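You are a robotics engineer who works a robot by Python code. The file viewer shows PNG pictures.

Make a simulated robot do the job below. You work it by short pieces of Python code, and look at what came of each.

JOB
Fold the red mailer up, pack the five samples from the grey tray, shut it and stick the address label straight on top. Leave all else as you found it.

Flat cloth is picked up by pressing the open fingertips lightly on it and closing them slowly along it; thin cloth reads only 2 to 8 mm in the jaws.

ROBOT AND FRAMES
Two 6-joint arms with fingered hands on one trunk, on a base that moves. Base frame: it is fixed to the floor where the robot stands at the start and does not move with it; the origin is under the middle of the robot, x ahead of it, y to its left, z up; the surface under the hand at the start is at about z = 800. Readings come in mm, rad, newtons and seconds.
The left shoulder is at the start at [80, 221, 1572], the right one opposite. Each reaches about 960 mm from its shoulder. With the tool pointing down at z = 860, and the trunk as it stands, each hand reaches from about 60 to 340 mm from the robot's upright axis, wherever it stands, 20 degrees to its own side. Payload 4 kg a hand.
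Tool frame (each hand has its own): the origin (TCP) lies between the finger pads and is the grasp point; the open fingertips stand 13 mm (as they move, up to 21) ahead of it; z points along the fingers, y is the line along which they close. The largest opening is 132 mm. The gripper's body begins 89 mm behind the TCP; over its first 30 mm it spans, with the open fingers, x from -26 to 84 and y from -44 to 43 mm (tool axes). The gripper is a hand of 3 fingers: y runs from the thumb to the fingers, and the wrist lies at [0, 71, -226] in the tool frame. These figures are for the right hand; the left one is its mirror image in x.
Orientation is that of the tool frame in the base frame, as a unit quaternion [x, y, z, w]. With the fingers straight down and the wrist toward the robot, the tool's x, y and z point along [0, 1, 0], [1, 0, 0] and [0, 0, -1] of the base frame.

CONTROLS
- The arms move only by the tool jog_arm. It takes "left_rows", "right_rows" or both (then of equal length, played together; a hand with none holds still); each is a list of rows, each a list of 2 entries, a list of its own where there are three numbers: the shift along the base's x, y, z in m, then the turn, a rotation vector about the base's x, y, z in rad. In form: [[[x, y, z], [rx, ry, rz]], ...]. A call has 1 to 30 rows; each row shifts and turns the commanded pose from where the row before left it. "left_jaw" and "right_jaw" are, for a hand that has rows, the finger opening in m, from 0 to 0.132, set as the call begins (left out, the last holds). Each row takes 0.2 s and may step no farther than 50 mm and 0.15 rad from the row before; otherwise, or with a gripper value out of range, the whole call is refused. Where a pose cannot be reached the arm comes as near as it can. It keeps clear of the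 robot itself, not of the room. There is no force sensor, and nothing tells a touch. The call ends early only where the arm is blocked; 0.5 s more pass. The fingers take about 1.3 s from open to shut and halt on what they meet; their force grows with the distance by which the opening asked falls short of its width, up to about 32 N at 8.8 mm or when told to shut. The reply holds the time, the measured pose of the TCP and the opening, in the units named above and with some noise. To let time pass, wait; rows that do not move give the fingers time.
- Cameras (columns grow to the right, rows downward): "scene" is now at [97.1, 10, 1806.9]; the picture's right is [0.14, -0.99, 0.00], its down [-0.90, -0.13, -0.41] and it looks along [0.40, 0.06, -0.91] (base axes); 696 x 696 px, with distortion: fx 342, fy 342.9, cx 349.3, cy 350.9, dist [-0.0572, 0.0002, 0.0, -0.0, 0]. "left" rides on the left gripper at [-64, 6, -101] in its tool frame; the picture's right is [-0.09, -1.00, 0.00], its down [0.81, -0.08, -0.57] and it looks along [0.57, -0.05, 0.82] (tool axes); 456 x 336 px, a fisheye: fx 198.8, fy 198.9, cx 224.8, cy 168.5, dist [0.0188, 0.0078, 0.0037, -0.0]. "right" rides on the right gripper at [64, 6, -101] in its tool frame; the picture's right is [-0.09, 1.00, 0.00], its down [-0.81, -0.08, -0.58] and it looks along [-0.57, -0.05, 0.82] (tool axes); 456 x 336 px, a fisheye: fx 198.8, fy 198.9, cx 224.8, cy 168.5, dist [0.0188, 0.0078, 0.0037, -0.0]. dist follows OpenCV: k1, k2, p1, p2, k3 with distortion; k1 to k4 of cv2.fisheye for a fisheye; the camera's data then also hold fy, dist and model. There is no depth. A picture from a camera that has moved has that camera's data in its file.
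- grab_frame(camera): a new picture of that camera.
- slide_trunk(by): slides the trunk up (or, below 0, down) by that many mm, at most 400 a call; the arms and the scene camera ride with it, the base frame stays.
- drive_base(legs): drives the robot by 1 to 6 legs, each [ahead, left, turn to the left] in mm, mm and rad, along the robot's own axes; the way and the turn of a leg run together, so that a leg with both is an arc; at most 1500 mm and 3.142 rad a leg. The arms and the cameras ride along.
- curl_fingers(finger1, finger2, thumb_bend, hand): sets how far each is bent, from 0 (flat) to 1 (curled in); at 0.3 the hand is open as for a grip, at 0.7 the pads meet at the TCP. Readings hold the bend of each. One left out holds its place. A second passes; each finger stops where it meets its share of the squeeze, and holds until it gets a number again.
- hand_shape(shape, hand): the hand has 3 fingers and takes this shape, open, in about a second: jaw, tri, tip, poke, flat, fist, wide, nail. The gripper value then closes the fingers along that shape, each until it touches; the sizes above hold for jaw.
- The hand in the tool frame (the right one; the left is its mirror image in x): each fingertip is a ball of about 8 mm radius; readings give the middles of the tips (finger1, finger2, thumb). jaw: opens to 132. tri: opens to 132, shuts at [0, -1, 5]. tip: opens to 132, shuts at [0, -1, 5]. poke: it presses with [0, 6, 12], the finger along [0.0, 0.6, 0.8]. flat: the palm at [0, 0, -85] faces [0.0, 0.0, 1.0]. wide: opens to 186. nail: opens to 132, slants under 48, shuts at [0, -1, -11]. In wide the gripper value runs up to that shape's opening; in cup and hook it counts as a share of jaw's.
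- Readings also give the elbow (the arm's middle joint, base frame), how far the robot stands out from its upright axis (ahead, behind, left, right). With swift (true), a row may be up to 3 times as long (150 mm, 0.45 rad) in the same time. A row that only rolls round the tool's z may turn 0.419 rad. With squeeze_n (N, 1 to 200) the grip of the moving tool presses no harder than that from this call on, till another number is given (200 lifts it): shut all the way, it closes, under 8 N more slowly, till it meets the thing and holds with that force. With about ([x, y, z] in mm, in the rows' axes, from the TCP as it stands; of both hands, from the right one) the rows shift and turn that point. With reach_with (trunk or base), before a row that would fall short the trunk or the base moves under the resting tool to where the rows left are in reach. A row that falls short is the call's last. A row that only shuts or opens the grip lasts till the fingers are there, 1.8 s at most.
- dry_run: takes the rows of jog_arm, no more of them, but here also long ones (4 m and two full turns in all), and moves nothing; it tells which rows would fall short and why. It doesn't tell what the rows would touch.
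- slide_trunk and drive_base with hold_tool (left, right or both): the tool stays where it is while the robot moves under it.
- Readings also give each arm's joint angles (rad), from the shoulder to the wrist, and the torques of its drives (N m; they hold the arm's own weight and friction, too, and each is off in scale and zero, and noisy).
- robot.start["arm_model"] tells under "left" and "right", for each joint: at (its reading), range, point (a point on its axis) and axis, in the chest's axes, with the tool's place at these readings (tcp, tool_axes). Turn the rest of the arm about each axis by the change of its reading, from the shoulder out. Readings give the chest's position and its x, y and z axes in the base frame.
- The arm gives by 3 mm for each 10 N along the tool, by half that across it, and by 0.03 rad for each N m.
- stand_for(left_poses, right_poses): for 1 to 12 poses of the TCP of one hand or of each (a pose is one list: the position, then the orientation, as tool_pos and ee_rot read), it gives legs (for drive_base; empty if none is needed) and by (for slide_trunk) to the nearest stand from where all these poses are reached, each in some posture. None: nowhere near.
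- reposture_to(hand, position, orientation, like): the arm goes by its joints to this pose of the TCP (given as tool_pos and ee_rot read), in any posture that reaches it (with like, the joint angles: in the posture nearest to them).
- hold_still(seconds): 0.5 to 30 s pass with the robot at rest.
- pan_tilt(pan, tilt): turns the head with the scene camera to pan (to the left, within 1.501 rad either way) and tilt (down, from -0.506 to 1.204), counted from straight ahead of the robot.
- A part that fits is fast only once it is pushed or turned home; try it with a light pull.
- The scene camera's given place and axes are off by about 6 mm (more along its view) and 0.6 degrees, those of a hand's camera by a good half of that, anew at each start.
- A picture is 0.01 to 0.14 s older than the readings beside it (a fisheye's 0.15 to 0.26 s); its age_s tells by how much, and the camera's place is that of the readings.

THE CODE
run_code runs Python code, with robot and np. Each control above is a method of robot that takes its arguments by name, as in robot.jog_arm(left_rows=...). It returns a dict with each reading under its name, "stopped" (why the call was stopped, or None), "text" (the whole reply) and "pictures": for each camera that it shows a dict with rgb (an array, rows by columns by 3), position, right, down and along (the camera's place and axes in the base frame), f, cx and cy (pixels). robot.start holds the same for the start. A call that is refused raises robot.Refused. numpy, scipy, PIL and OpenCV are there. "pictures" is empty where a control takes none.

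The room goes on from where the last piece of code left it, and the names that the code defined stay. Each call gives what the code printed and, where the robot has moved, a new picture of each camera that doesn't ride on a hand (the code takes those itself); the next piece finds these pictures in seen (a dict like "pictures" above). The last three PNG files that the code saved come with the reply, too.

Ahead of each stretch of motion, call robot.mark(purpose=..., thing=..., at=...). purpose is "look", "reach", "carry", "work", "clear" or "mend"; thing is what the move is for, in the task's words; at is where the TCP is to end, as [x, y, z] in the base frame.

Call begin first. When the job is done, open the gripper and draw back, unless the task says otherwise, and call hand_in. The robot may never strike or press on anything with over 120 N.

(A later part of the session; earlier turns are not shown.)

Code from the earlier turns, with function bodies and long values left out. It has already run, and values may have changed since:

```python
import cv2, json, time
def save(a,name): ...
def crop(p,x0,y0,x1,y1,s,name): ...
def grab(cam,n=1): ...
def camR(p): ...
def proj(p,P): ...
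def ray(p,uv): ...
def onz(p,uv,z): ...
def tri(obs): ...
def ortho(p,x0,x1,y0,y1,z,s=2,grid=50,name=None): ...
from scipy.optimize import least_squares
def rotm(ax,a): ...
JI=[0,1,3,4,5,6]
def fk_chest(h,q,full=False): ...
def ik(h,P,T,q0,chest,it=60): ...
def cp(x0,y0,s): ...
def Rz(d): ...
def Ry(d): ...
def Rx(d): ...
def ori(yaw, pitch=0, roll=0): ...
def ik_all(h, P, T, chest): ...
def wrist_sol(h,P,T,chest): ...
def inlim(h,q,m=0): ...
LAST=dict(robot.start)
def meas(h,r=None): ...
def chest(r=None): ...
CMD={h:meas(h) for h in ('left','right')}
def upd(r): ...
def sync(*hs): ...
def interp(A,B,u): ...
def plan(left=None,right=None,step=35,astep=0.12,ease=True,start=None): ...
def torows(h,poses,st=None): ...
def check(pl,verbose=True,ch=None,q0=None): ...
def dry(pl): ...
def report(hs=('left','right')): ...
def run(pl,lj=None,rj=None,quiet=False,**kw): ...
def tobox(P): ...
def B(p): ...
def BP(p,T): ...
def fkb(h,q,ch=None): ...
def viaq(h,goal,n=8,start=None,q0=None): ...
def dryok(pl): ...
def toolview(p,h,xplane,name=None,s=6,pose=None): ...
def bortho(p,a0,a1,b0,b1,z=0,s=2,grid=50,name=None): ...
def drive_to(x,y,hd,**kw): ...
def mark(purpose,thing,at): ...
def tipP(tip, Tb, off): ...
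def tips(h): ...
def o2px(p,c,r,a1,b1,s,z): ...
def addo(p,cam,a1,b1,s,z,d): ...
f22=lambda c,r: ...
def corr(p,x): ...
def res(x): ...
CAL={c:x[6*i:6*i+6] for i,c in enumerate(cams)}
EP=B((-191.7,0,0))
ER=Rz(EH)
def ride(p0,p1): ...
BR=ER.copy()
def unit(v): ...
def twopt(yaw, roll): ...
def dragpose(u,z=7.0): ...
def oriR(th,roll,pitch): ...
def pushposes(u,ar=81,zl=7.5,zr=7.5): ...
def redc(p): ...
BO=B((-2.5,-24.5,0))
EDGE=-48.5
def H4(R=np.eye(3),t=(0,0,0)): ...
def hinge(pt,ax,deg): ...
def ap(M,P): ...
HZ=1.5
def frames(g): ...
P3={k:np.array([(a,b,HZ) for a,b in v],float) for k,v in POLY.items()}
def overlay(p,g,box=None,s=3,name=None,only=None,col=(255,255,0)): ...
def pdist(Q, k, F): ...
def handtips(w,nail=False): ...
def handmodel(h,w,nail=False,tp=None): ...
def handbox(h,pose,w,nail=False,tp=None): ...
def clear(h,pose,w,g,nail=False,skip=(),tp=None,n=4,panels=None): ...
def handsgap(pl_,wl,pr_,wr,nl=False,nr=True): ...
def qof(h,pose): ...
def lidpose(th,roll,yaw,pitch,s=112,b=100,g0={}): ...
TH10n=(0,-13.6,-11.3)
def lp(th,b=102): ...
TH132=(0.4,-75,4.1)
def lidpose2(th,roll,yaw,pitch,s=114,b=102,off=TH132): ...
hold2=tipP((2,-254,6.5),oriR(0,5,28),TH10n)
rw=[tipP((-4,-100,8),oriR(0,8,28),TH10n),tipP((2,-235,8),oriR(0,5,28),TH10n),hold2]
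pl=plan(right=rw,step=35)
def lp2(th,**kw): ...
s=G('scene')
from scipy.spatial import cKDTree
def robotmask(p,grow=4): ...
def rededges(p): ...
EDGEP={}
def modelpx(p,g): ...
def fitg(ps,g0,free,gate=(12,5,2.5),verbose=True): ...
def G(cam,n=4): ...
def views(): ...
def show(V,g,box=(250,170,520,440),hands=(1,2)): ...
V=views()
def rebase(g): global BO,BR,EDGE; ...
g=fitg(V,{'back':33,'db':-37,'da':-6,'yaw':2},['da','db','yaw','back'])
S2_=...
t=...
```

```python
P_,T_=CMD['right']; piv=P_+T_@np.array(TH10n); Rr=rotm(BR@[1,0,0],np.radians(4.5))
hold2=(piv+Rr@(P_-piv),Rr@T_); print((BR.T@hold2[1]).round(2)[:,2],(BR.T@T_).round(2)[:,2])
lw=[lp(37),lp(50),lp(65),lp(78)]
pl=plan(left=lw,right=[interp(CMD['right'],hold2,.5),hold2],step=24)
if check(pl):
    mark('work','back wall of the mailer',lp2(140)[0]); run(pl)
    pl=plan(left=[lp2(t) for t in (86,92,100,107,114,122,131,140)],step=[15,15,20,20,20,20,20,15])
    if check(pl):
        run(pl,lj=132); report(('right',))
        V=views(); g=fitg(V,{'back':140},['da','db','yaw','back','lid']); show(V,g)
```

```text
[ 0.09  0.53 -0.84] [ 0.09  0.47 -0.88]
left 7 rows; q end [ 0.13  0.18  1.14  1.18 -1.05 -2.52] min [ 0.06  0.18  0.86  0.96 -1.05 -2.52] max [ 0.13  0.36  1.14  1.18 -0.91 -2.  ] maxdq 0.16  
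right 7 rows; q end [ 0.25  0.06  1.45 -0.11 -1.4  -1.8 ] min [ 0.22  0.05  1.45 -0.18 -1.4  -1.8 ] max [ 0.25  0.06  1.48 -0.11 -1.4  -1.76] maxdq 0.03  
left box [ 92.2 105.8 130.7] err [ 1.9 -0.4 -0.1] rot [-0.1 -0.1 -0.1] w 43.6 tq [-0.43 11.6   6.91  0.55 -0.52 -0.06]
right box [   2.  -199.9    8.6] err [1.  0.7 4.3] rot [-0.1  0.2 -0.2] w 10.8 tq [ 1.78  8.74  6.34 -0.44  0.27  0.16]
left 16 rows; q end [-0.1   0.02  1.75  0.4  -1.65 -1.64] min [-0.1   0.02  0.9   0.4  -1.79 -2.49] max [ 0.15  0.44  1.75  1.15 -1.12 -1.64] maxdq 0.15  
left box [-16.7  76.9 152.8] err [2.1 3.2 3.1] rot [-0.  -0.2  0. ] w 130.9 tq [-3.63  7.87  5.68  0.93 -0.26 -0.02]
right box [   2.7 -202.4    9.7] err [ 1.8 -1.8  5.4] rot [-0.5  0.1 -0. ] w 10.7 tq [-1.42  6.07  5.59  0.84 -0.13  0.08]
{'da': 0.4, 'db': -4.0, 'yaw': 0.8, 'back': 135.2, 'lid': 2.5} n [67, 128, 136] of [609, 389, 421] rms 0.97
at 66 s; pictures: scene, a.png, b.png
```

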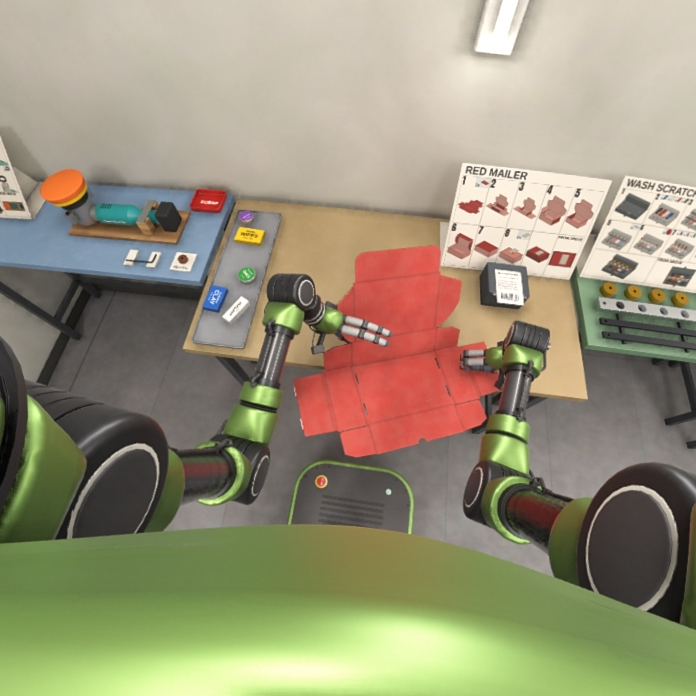

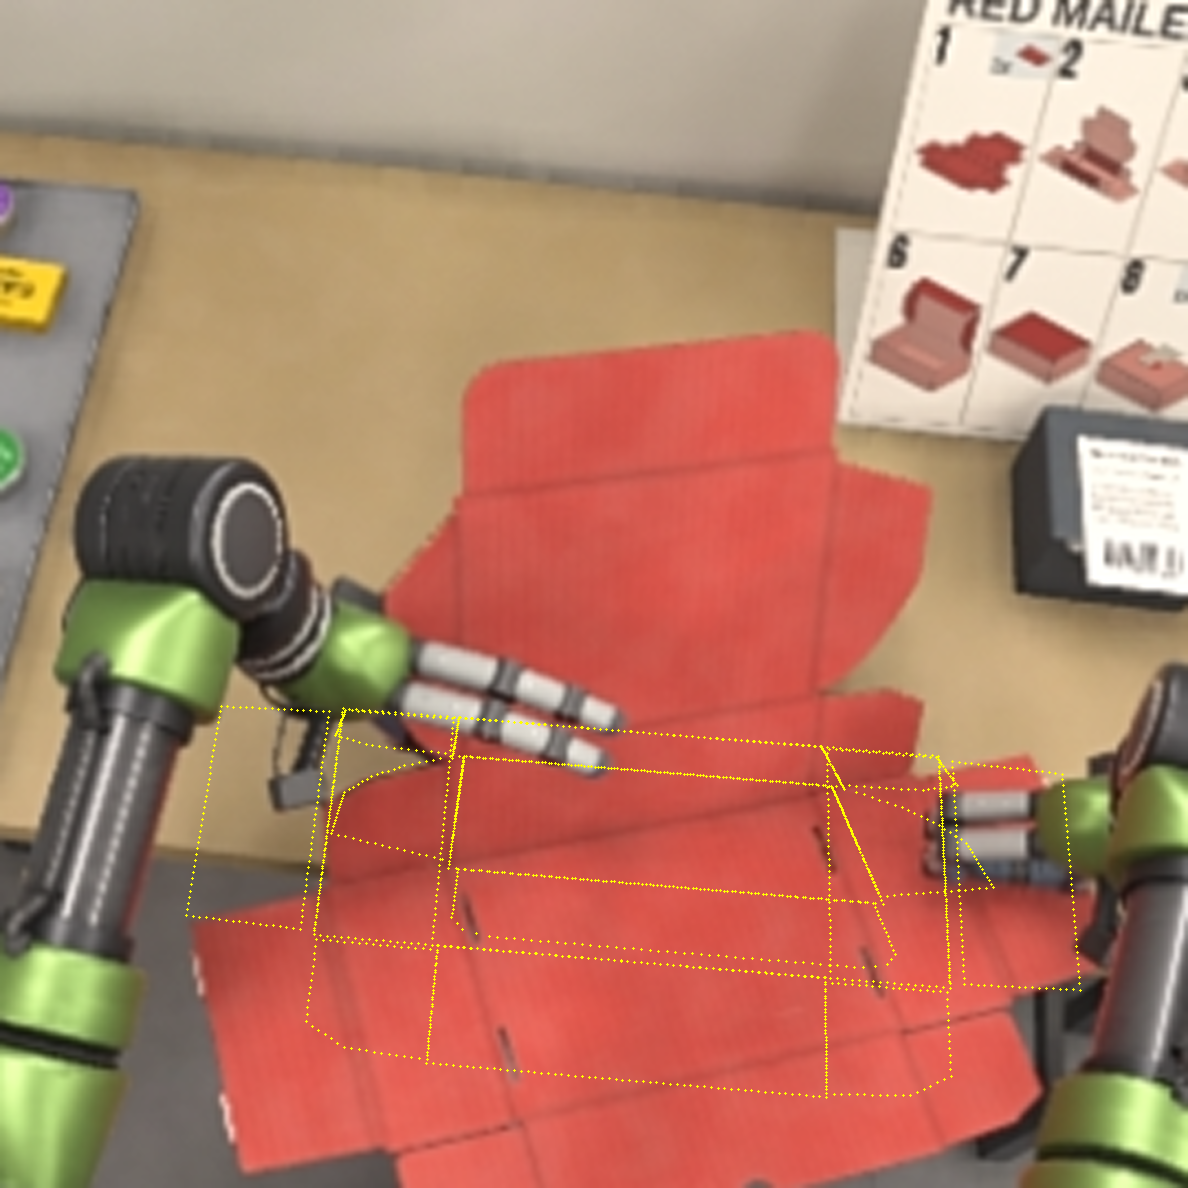

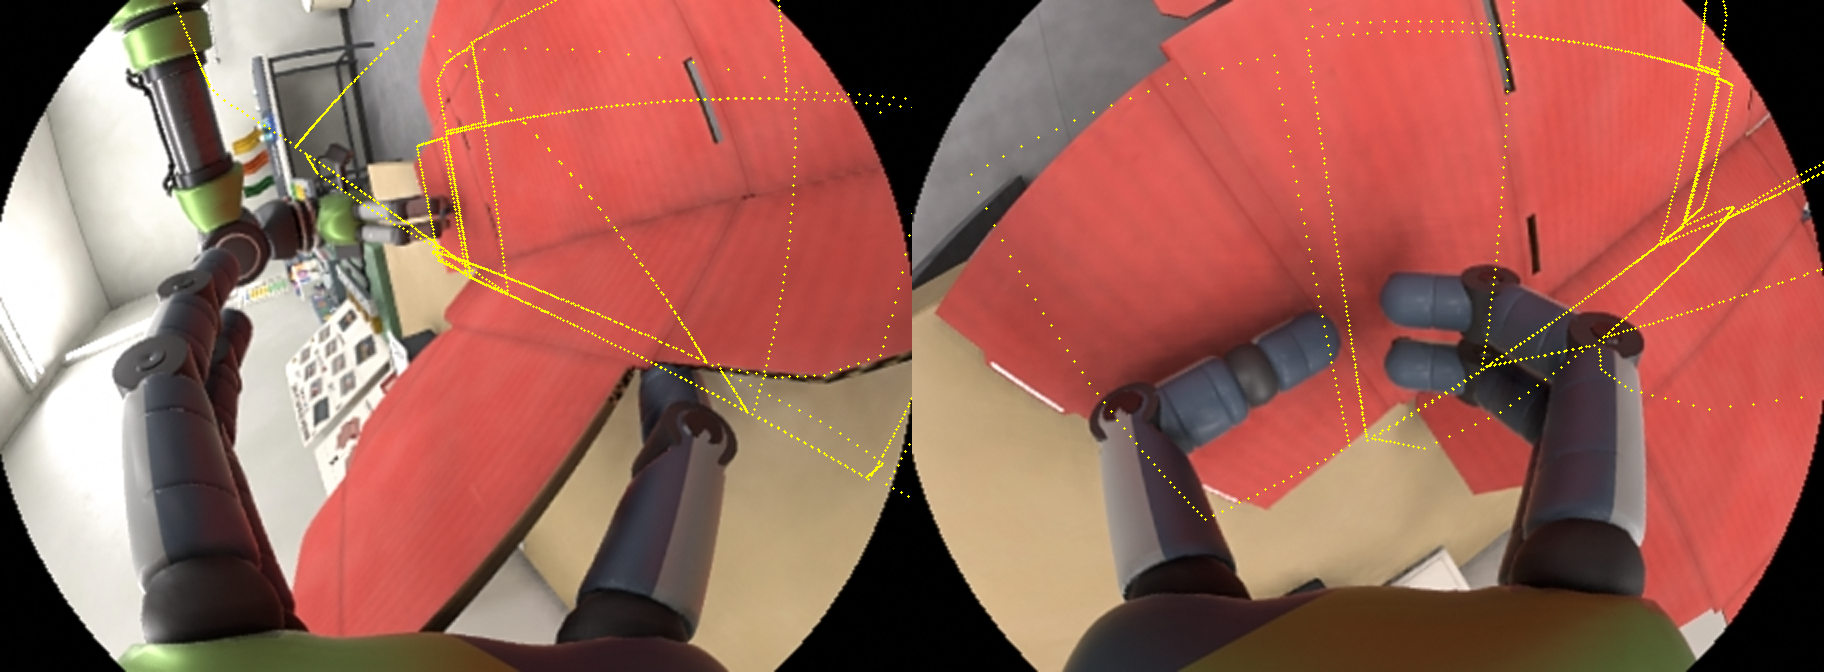

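```python
_frames0=frames
def frames(g):
    F=_frames0({**g,'yaw':0,'da':0,'db':0,'dz':0})
    f=lambda k:g.get(k,0.)
    M=H4(Rz(f('yaw'))@Rx(f('roll'))@Ry(-f('pitch')),(f('da'),f('db'),f('dz')))
    return {k:M@v for k,v in F.items()}
def fitpts(obs,g0,free):
    def f(x):
        gg={**g0,**dict(zip(free,x))}; F=frames(gg)
        return np.concatenate([(proj(p,B(ap(F[k],(a,b,HZ))))-np.array(uv))/(1 if p['model']!='fisheye' else 2.5) for p,k,(a,b),uv in obs]+[0.01*(x-x0)])
    x0=np.array([g0.get(k,0.) for k in free],float); so=least_squares(f,x0,loss='soft_l1')
    g={**g0,**dict(zip(free,map(float,so.x)))}; print({k:round(g[k],1) for k in free},np.abs(so.fun[:2*len(obs)]).reshape(-1,2).max(1).round(1)); return g
fs=cp(250,170,4.4); fh=cp(0,0,2)
obs=[(V[0],k,ab,fs(*uv)) for k,ab,uv in [('dustR',(283,-180),(931,490)),('lid',(313.5,-109),(836,452)),('lid',(313.5,109),(461,497)),('lid',(156,-116),(826,692)),('ebR',(136,-197),(921,702)),
 ('base',(42,-118.6),(823,845)),('base',(-42,-118.6),(874,972)),('base',(42,118.6),(472,919)),('base',(-42,118.6),(508,1054)),('inL',(-74.5,281),(245,1172)),('inL',(74.5,281),(190,922)),('efR',(-136,-197),(1041,1094)),('inR',(74.5,-281),(1030,756))]]
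obs+=[(V[1],k,ab,fh(*uv)) for k,ab,uv in [('base',(42,118.6),(703,100)),('base',(80,123),(748,197)),('lid',(156,117),(645,362))]]
obs+=[(V[2],k,ab,fh(*uv)) for k,ab,uv in [('inR',(-74.5,-281),(26,313)),('inR',(74.5,-281),(356,508)),('base',(42,-118.6),(621,244)),('ebR',(136,-197),(563,494))]]
free=['da','db','dz','yaw','roll','pitch','back','lid','outR','stripR','inR','outL','front']
g=fitpts(obs,{'back':45,'yaw':17,'da':-60},free)
print(tips('left'),tips('right')); print(clear('left',meas('left'),0,g,tp=LAST['left_fingertips'],n=5))
show(V,g,box=(250,200,530,480))
```

```text
{'da': -75.9, 'db': -27.3, 'dz': 27.4, 'yaw': 20.7, 'roll': 7.8, 'pitch': -0.4, 'back': 58.8, 'lid': 0.5, 'outR': -10.0, 'stripR': 14.6, 'inR': 15.2, 'outL': 0.4, 'front': -3.5} [0.9 0.7 0.7 3.2 0.5 0.5 0.7 0.8 0.3 0.8 0.2 1.6 1.7 0.3 0.7 0.4 1.8 0.4 1.4 1.2]
[[-47.68  43.06 213.41]
 [-23.45  37.91 216.21]
 [  0.99 105.33  85.09]] [[  -9.87 -197.39   24.94]
 [  13.73 -197.84   27.12]
 [   2.24 -220.46   11.07]]
[('dustL/palm', -15.2), ('back/thmid', 0.8), ('ebL/thmid', 0.9), ('lid/thmid', 3.8), ('base/thtip', 48.4)]
at 66 s; pictures: a.png, b.png
```

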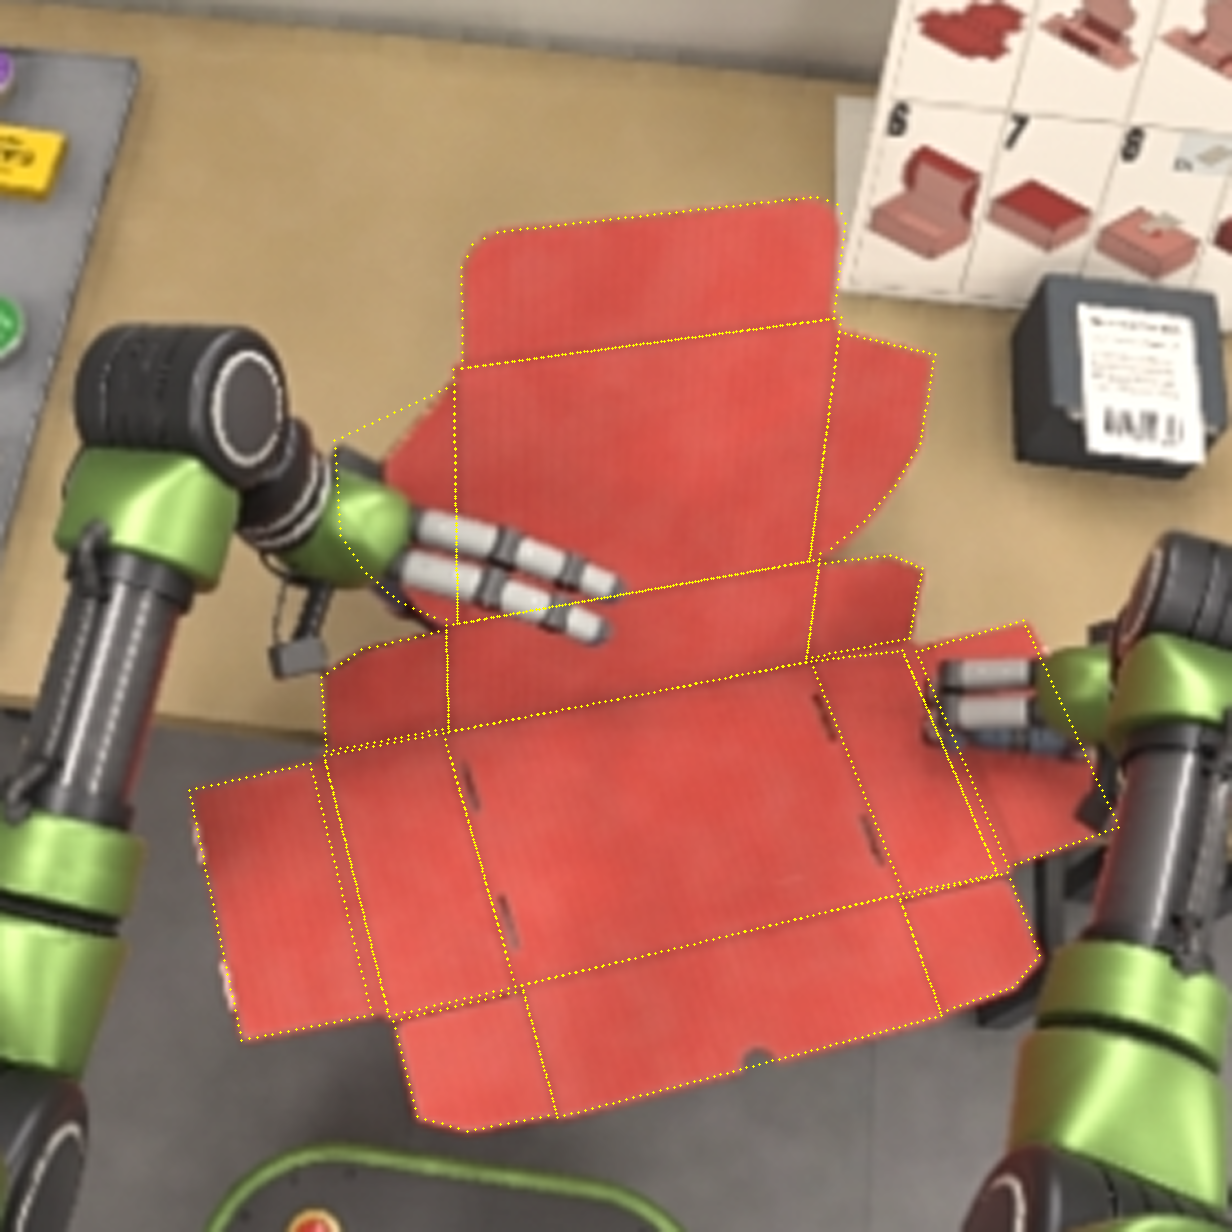

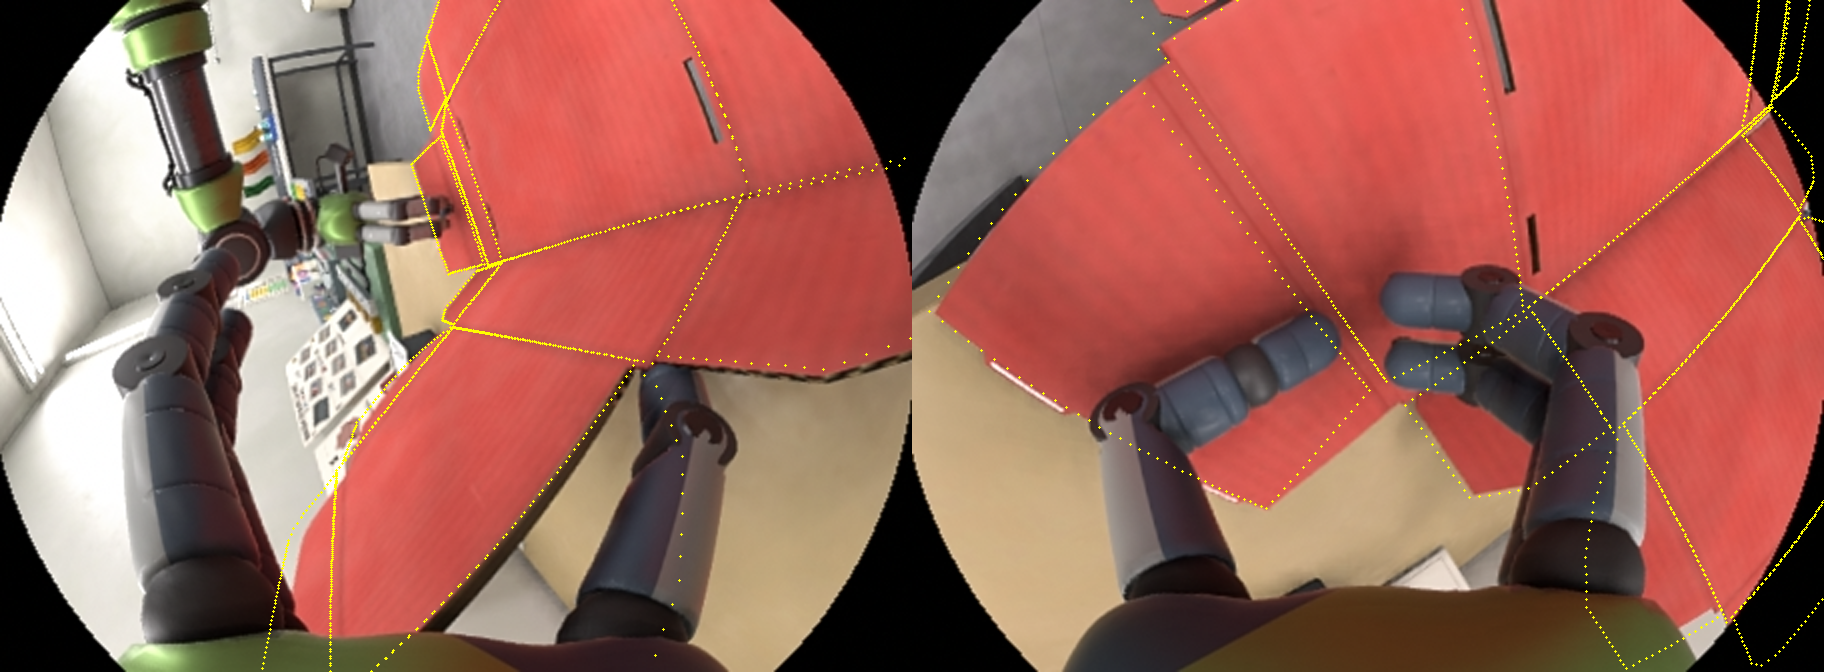

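```python
gA=dict(g); gB={**g,'dz':0,'roll':0,'pitch':0,'back':42,'db':g['db']+3,'outR':0,'stripR':0,'inR':0}
def boxH(pose): return H4(BR.T@pose[1],tobox(pose[0]))
def fromH(M): return BP(M[:3,3],M[:3,:3])
rel=np.linalg.inv(frames(gA)['back'])@boxH(CMD['left']); print('thumb in wall frame',ap(rel,TH132))
def mix(a,b,u): return {k:a.get(k,0)*(1-u)+b.get(k,0)*u for k in {*a,*b}}
axis=unit([0,-0.35,1])
lw=[];gs=[]
for u,back in [(0.33,2),(0.66,6),(1,12),(1,45),(1,85)]:
    gg=mix(gA,gB,u); M=frames(gg)['back']@rel@H4(t=-axis*back); lw.append(fromH(M)); gs.append(gg)
    print(M[:3,3].round(),ap(M,TH132).round(),qof('left',lw[-1]),clear('left',lw[-1],132,gg,n=4))
```

```text
thumb in wall frame [133.43 101.1   -7.73]
[-11.  85. 137.] [  2. 108.  67.] [-0.03  0.05  0.    1.63  0.48 -1.65 -1.69] [('dustL/palm', -14.8), ('back/thtip', -1.0), ('ebL/thmid', -0.9), ('lid/thmid', 3.2)]
[ -3.  98. 125.] [  5. 116.  52.] [ 0.03  0.1   0.    1.49  0.56 -1.65 -1.74] [('dustL/palm', -13.0), ('back/thtip', -1.3), ('ebL/thmid', -1.3), ('lid/thmid', 2.7)]
[  6. 112. 111.] [  8. 125.  37.] [ 0.08  0.17  0.    1.31  0.63 -1.66 -1.81] [('dustL/thprox', -11.5), ('back/thtip', -1.9), ('ebL/thmid', -1.7), ('lid/thtip', 2.1)]
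[ 12. 140. 128.] [ 14. 152.  54.] [ 0.14  0.18  0.    1.35  0.62 -1.73 -1.83] [('dustL/thmid', -4.4), ('ebL/thtip', 3.5), ('back/thtip', 6.0), ('lid/thtip', 10.2)]
[ 19. 173. 149.] [ 21. 185.  75.] [ 0.21  0.21  0.    1.37  0.62 -1.81 -1.86] [('dustL/thtip', -7.6), ('ebL/thtip', 31.9), ('lid/thtip', 38.2), ('back/thtip', 44.9)]
at 66 s; pictures: none, as the robot has not moved
```

```python
pl=plan(left=lw,step=[12,12,12,16,22])
if check(pl):
    mark('mend','red mailer',lw[-1][0]); run(pl); report(('right',))
    V=views(); g=fitg(V,{**gB,'back':30,'front':0,'lid':0,'outL':0},['da','db','yaw','back','dustL']); show(V,g,box=(250,200,530,480))
```

```text
left 10 rows; q end [ 0.21  0.21  1.37  0.62 -1.81 -1.86] min [-0.08  0.03  1.32  0.43 -1.81 -1.86] max [ 0.21  0.21  1.71  0.63 -1.65 -1.66] maxdq 0.09  
left box [ 20.6 172.2 150.3] err [ 1.4 -0.9  0.9] rot [-0.2  0.1 -0.2] w 131.5 tq [-0.05 11.4   6.65  0.33 -0.32 -0.05]
right box [   3.6 -201.3    9.6] err [ 2.6 -0.8  5.3] rot [-0.3  0.  -0.2] w 10.1 tq [-0.91  7.41  5.94  0.3  -0.18  0.14]
{'da': -79.2, 'db': -25.1, 'yaw': 21.5, 'back': 37.6, 'dustL': 73.1} n [461, 377, 479] of [614, 519, 587] rms 0.78
at 69 s; pictures: scene, a.png, b.png
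```

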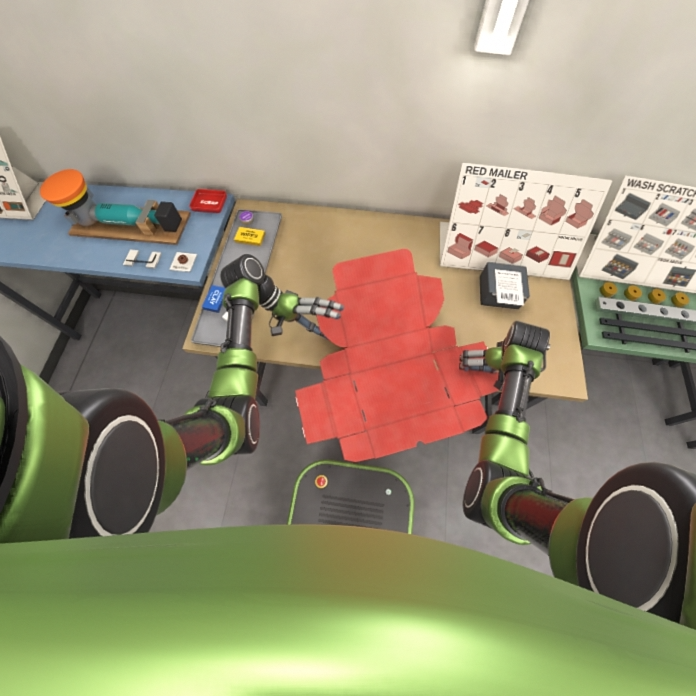

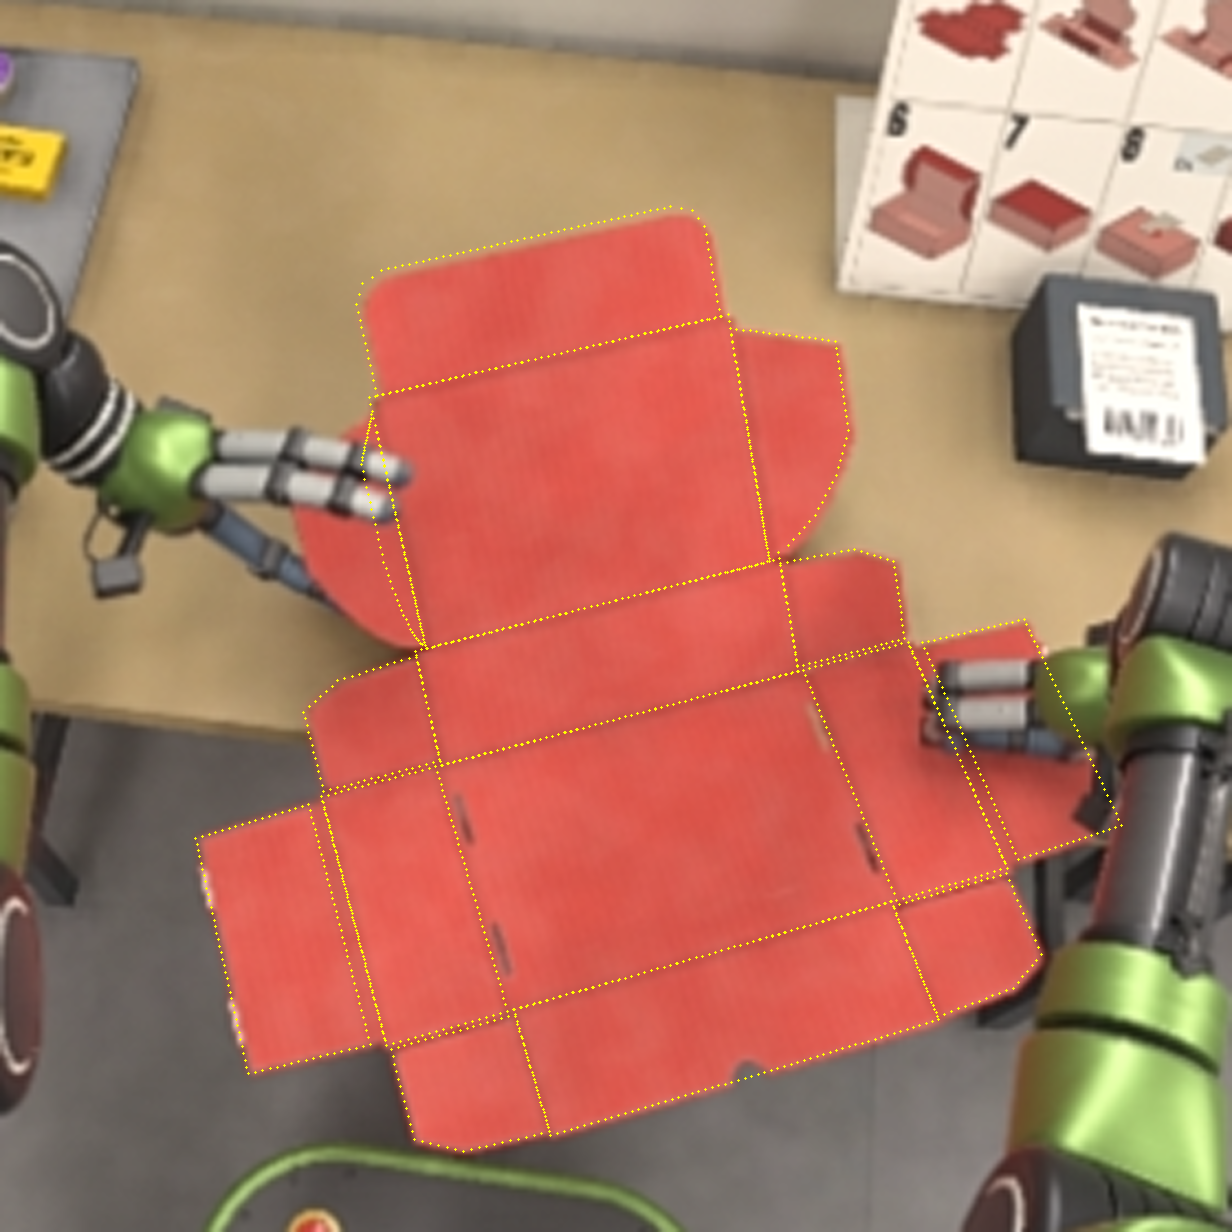

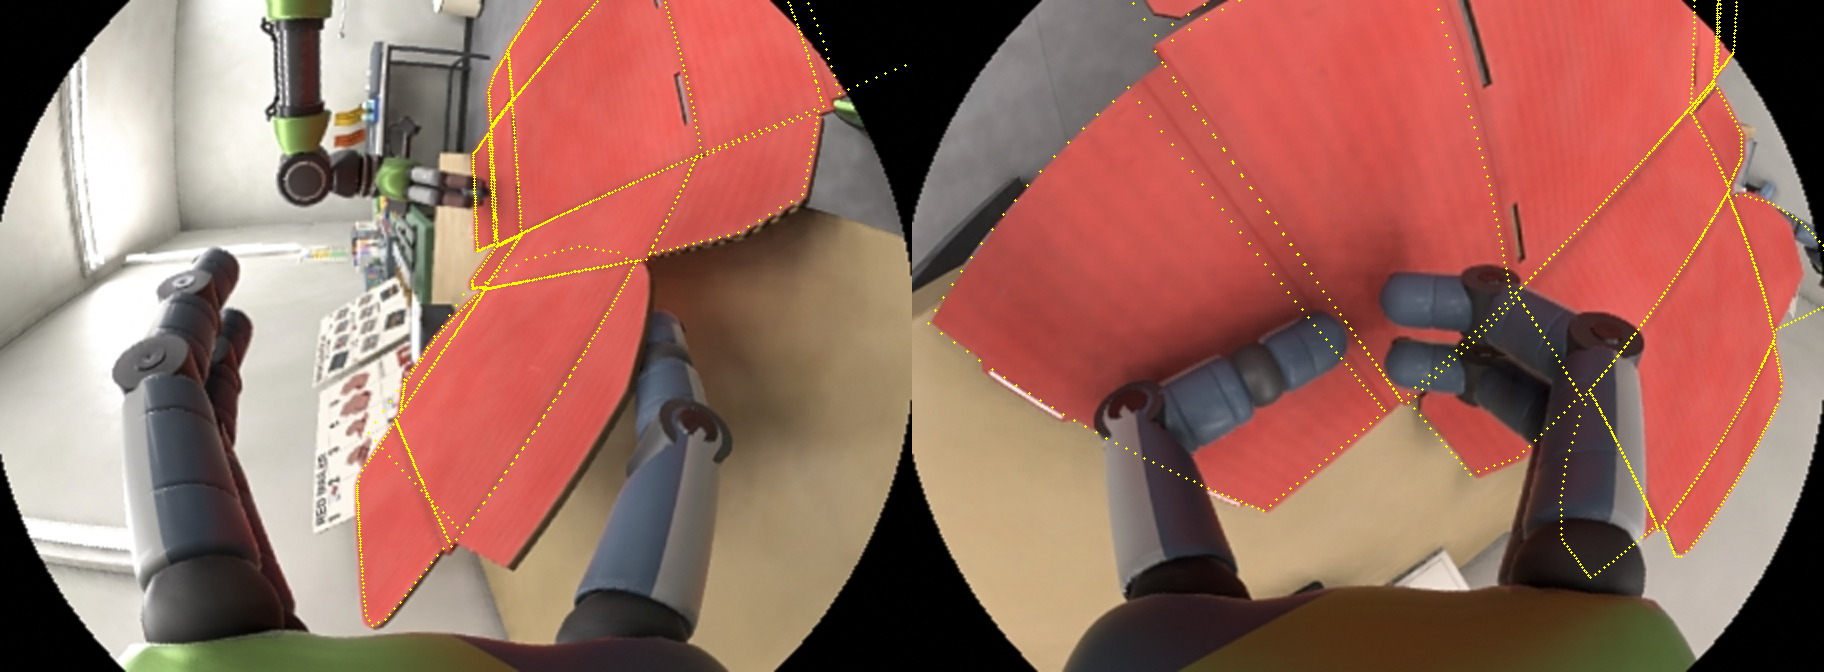

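```python
g=fitg(V,{**g,'dustL':25},['da','db','yaw','back','dustL'])
T_=BR.T@CMD['left'][1]; t0=ap(boxH(CMD['left']),TH132)
lw=[tipP(t0+[2,8,-22],T_,TH132),tipP(t0+[-2,35,-36],T_,TH132),tipP((-20,270,45),ori(-80,58),TH132)]
for p_ in lw: print(qof('left',p_),clear('left',p_,132,{**g,'back':25},n=3))
pl=plan(left=lw,step=[12,14,25])
if check(pl):
    run(pl)
    V=views(); g=fitg(V,{**g,'back':25},['da','db','yaw','back','dustL']); show(V,g,box=(250,200,530,480))
```

```text
{'da': -79.3, 'db': -24.9, 'yaw': 21.5, 'back': 37.7, 'dustL': 17.0} n [479, 471, 503] of [614, 519, 587] rms 0.76
[ 0.23  0.23  0.    1.28  0.6  -1.77 -1.92] [('dustL/thtip', 1.0), ('ebL/thtip', 28.3), ('lid/thtip', 42.5)]
[ 0.29  0.24  0.    1.22  0.58 -1.76 -1.99] [('dustL/thtip', 28.8), ('table/thtip', 31.5), ('ebL/thtip', 33.6)]
[ 0.3  -0.06  0.    1.76  0.32 -1.72 -1.61] [('table/thtip', 37.0), ('ebL/thtip', 57.3), ('dustL/thtip', 82.0)]
left 10 rows; q end [ 0.3  -0.06  1.76  0.32 -1.72 -1.61] min [ 0.22 -0.06  1.22  0.32 -1.8  -1.99] max [ 0.31  0.24  1.76  0.61 -1.72 -1.61] maxdq 0.14  
left box [-13.1 234.7 113.3] err [1.  0.5 2.5] rot [-0.6 -0.2  0.2] w 131.5 tq [-0.2   8.23  6.4   0.2  -0.13 -0.13]
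{'da': -79.0, 'db': -25.2, 'yaw': 21.4, 'back': 31.0, 'dustL': 17.4} n [492, 506, 510] of [625, 506, 592] rms 0.71
at 71 s; pictures: scene, a.png, b.png
```

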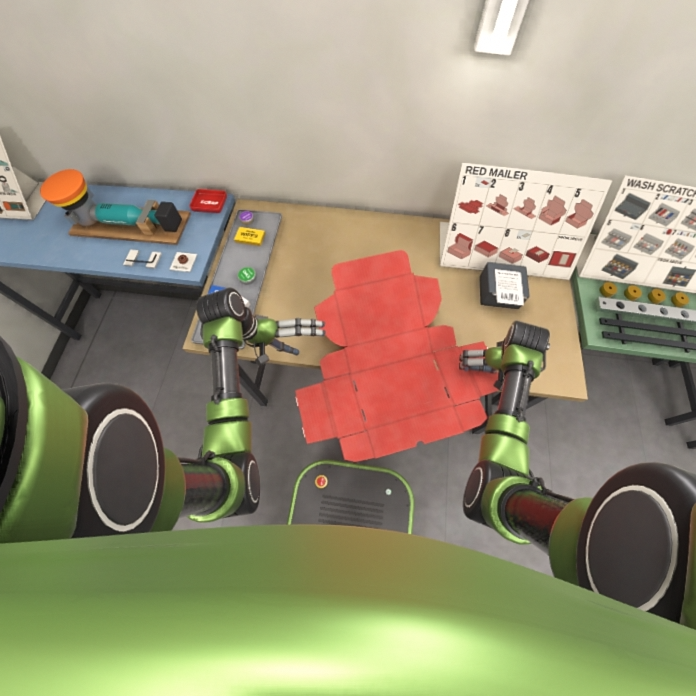

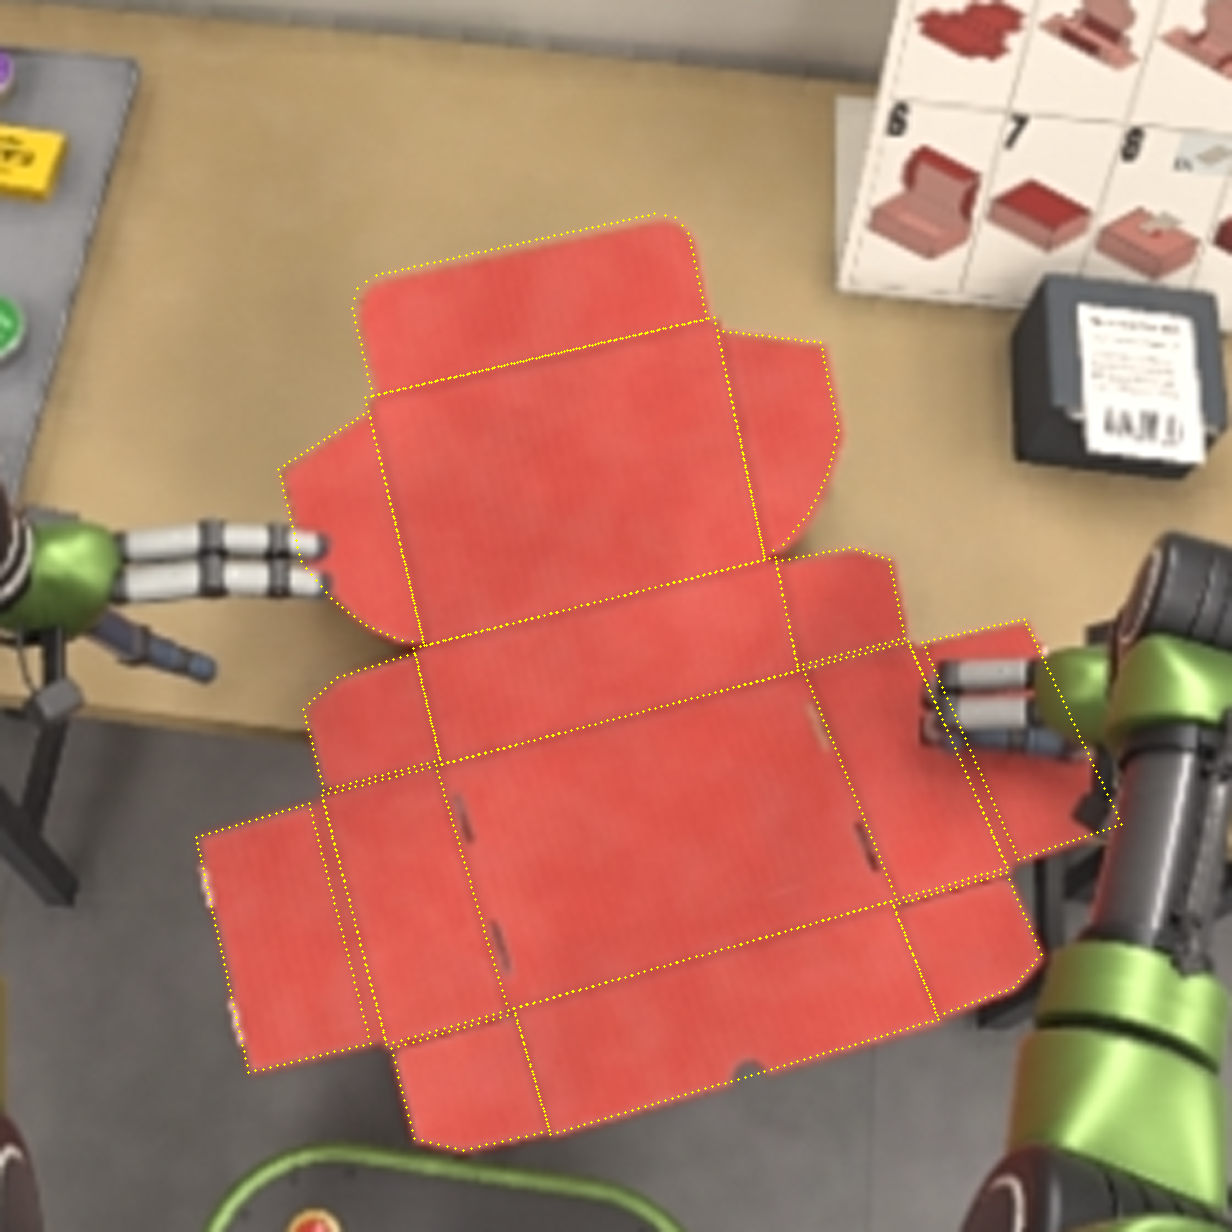

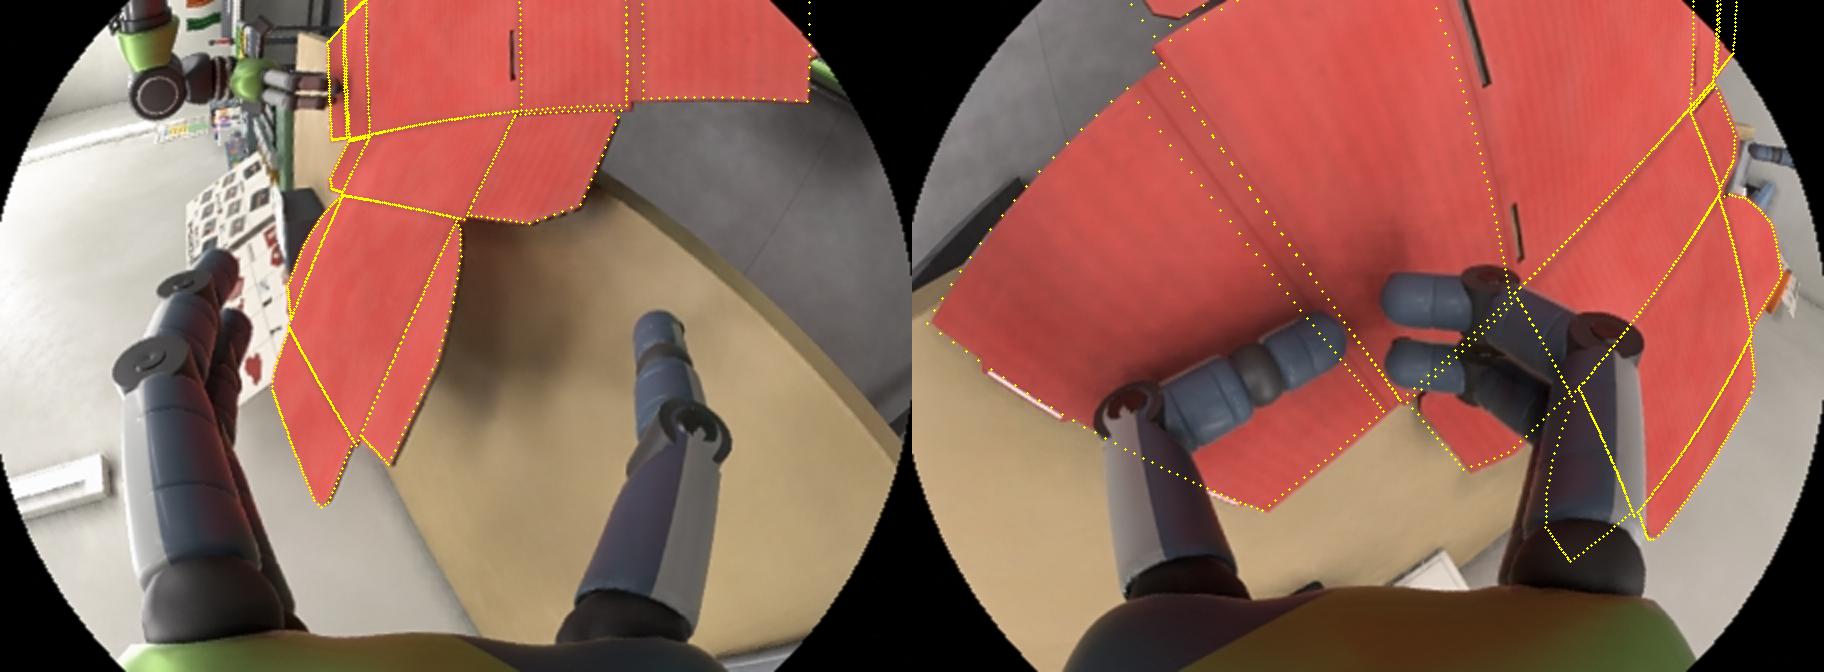

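```python
piv=np.array([2.5,-219.5,0]); c_=np.array([g['da'],g['db'],0]); y_=g['yaw']
def swing(u,ar=-85,z=-18):
    dy=(-2.0-y_)*u; c=piv+Rz(dy)@(c_-piv); th=y_+dy
    return tipP(c+Rz(th)@[ar,238,z],ori(-90+th,45),TH132)
lw=[tipP((-150,235,42),ori(-74,50),TH132),swing(0,-100,22),swing(0,-98,-18)]+[swing(u) for u in np.linspace(0,1,6)]
rw=[(CMD['right'][0]+[0,0,z],CMD['right'][1]) for z in (0,0,1.5,2.5)]
pl=plan(left=lw,right=rw,step=[42,42,22,12,24,24,24,24,24])
print(piv+Rz(-2-y_)@(c_-piv))
if check(pl) and dryok(pl):
    mark('mend','red mailer',lw[-1][0]); run(pl)
    V=views(); g=fitg(V,{**g,'da':5,'db':-9,'yaw':-2},['da','db','yaw','back','dustL']); show(V,g,box=(250,200,530,480))
```

```text
[ 4.94 -8.83  0.  ]
left 18 rows; q end [ 0.03 -0.17  1.74  0.09 -1.58 -1.6 ] min [-0.59 -0.68  1.74  0.05 -1.72 -1.6 ] max [ 0.28 -0.12  2.19  0.3  -1.34 -0.57] maxdq 0.32  
right 18 rows; q end [ 0.25  0.06  1.46 -0.11 -1.41 -1.8 ] min [ 0.25  0.06  1.45 -0.11 -1.41 -1.8 ] max [ 0.25  0.06  1.46 -0.11 -1.4  -1.8 ] maxdq 0.00  
left box [-74.  181.9  40.4] err [-0.2 -0.   2.5] rot [-0.5 -0.1 -0. ] w 131.5 tq [-0.94  5.1   6.72 -0.16  0.07 -0.21]
right box [   3.  -200.9    9.6] err [ 2.1 -0.4  2.8] rot [-0.1  0.1 -0.1] w 10.2 tq [ 1.47  9.06  6.78 -0.06 -0.11 -0.02]
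{'da': 7.1, 'db': -8.4, 'yaw': -2.2, 'back': 26.1, 'dustL': 22.8} n [461, 421, 682] of [587, 454, 728] rms 0.76
at 75 s; pictures: scene, a.png, b.png
```

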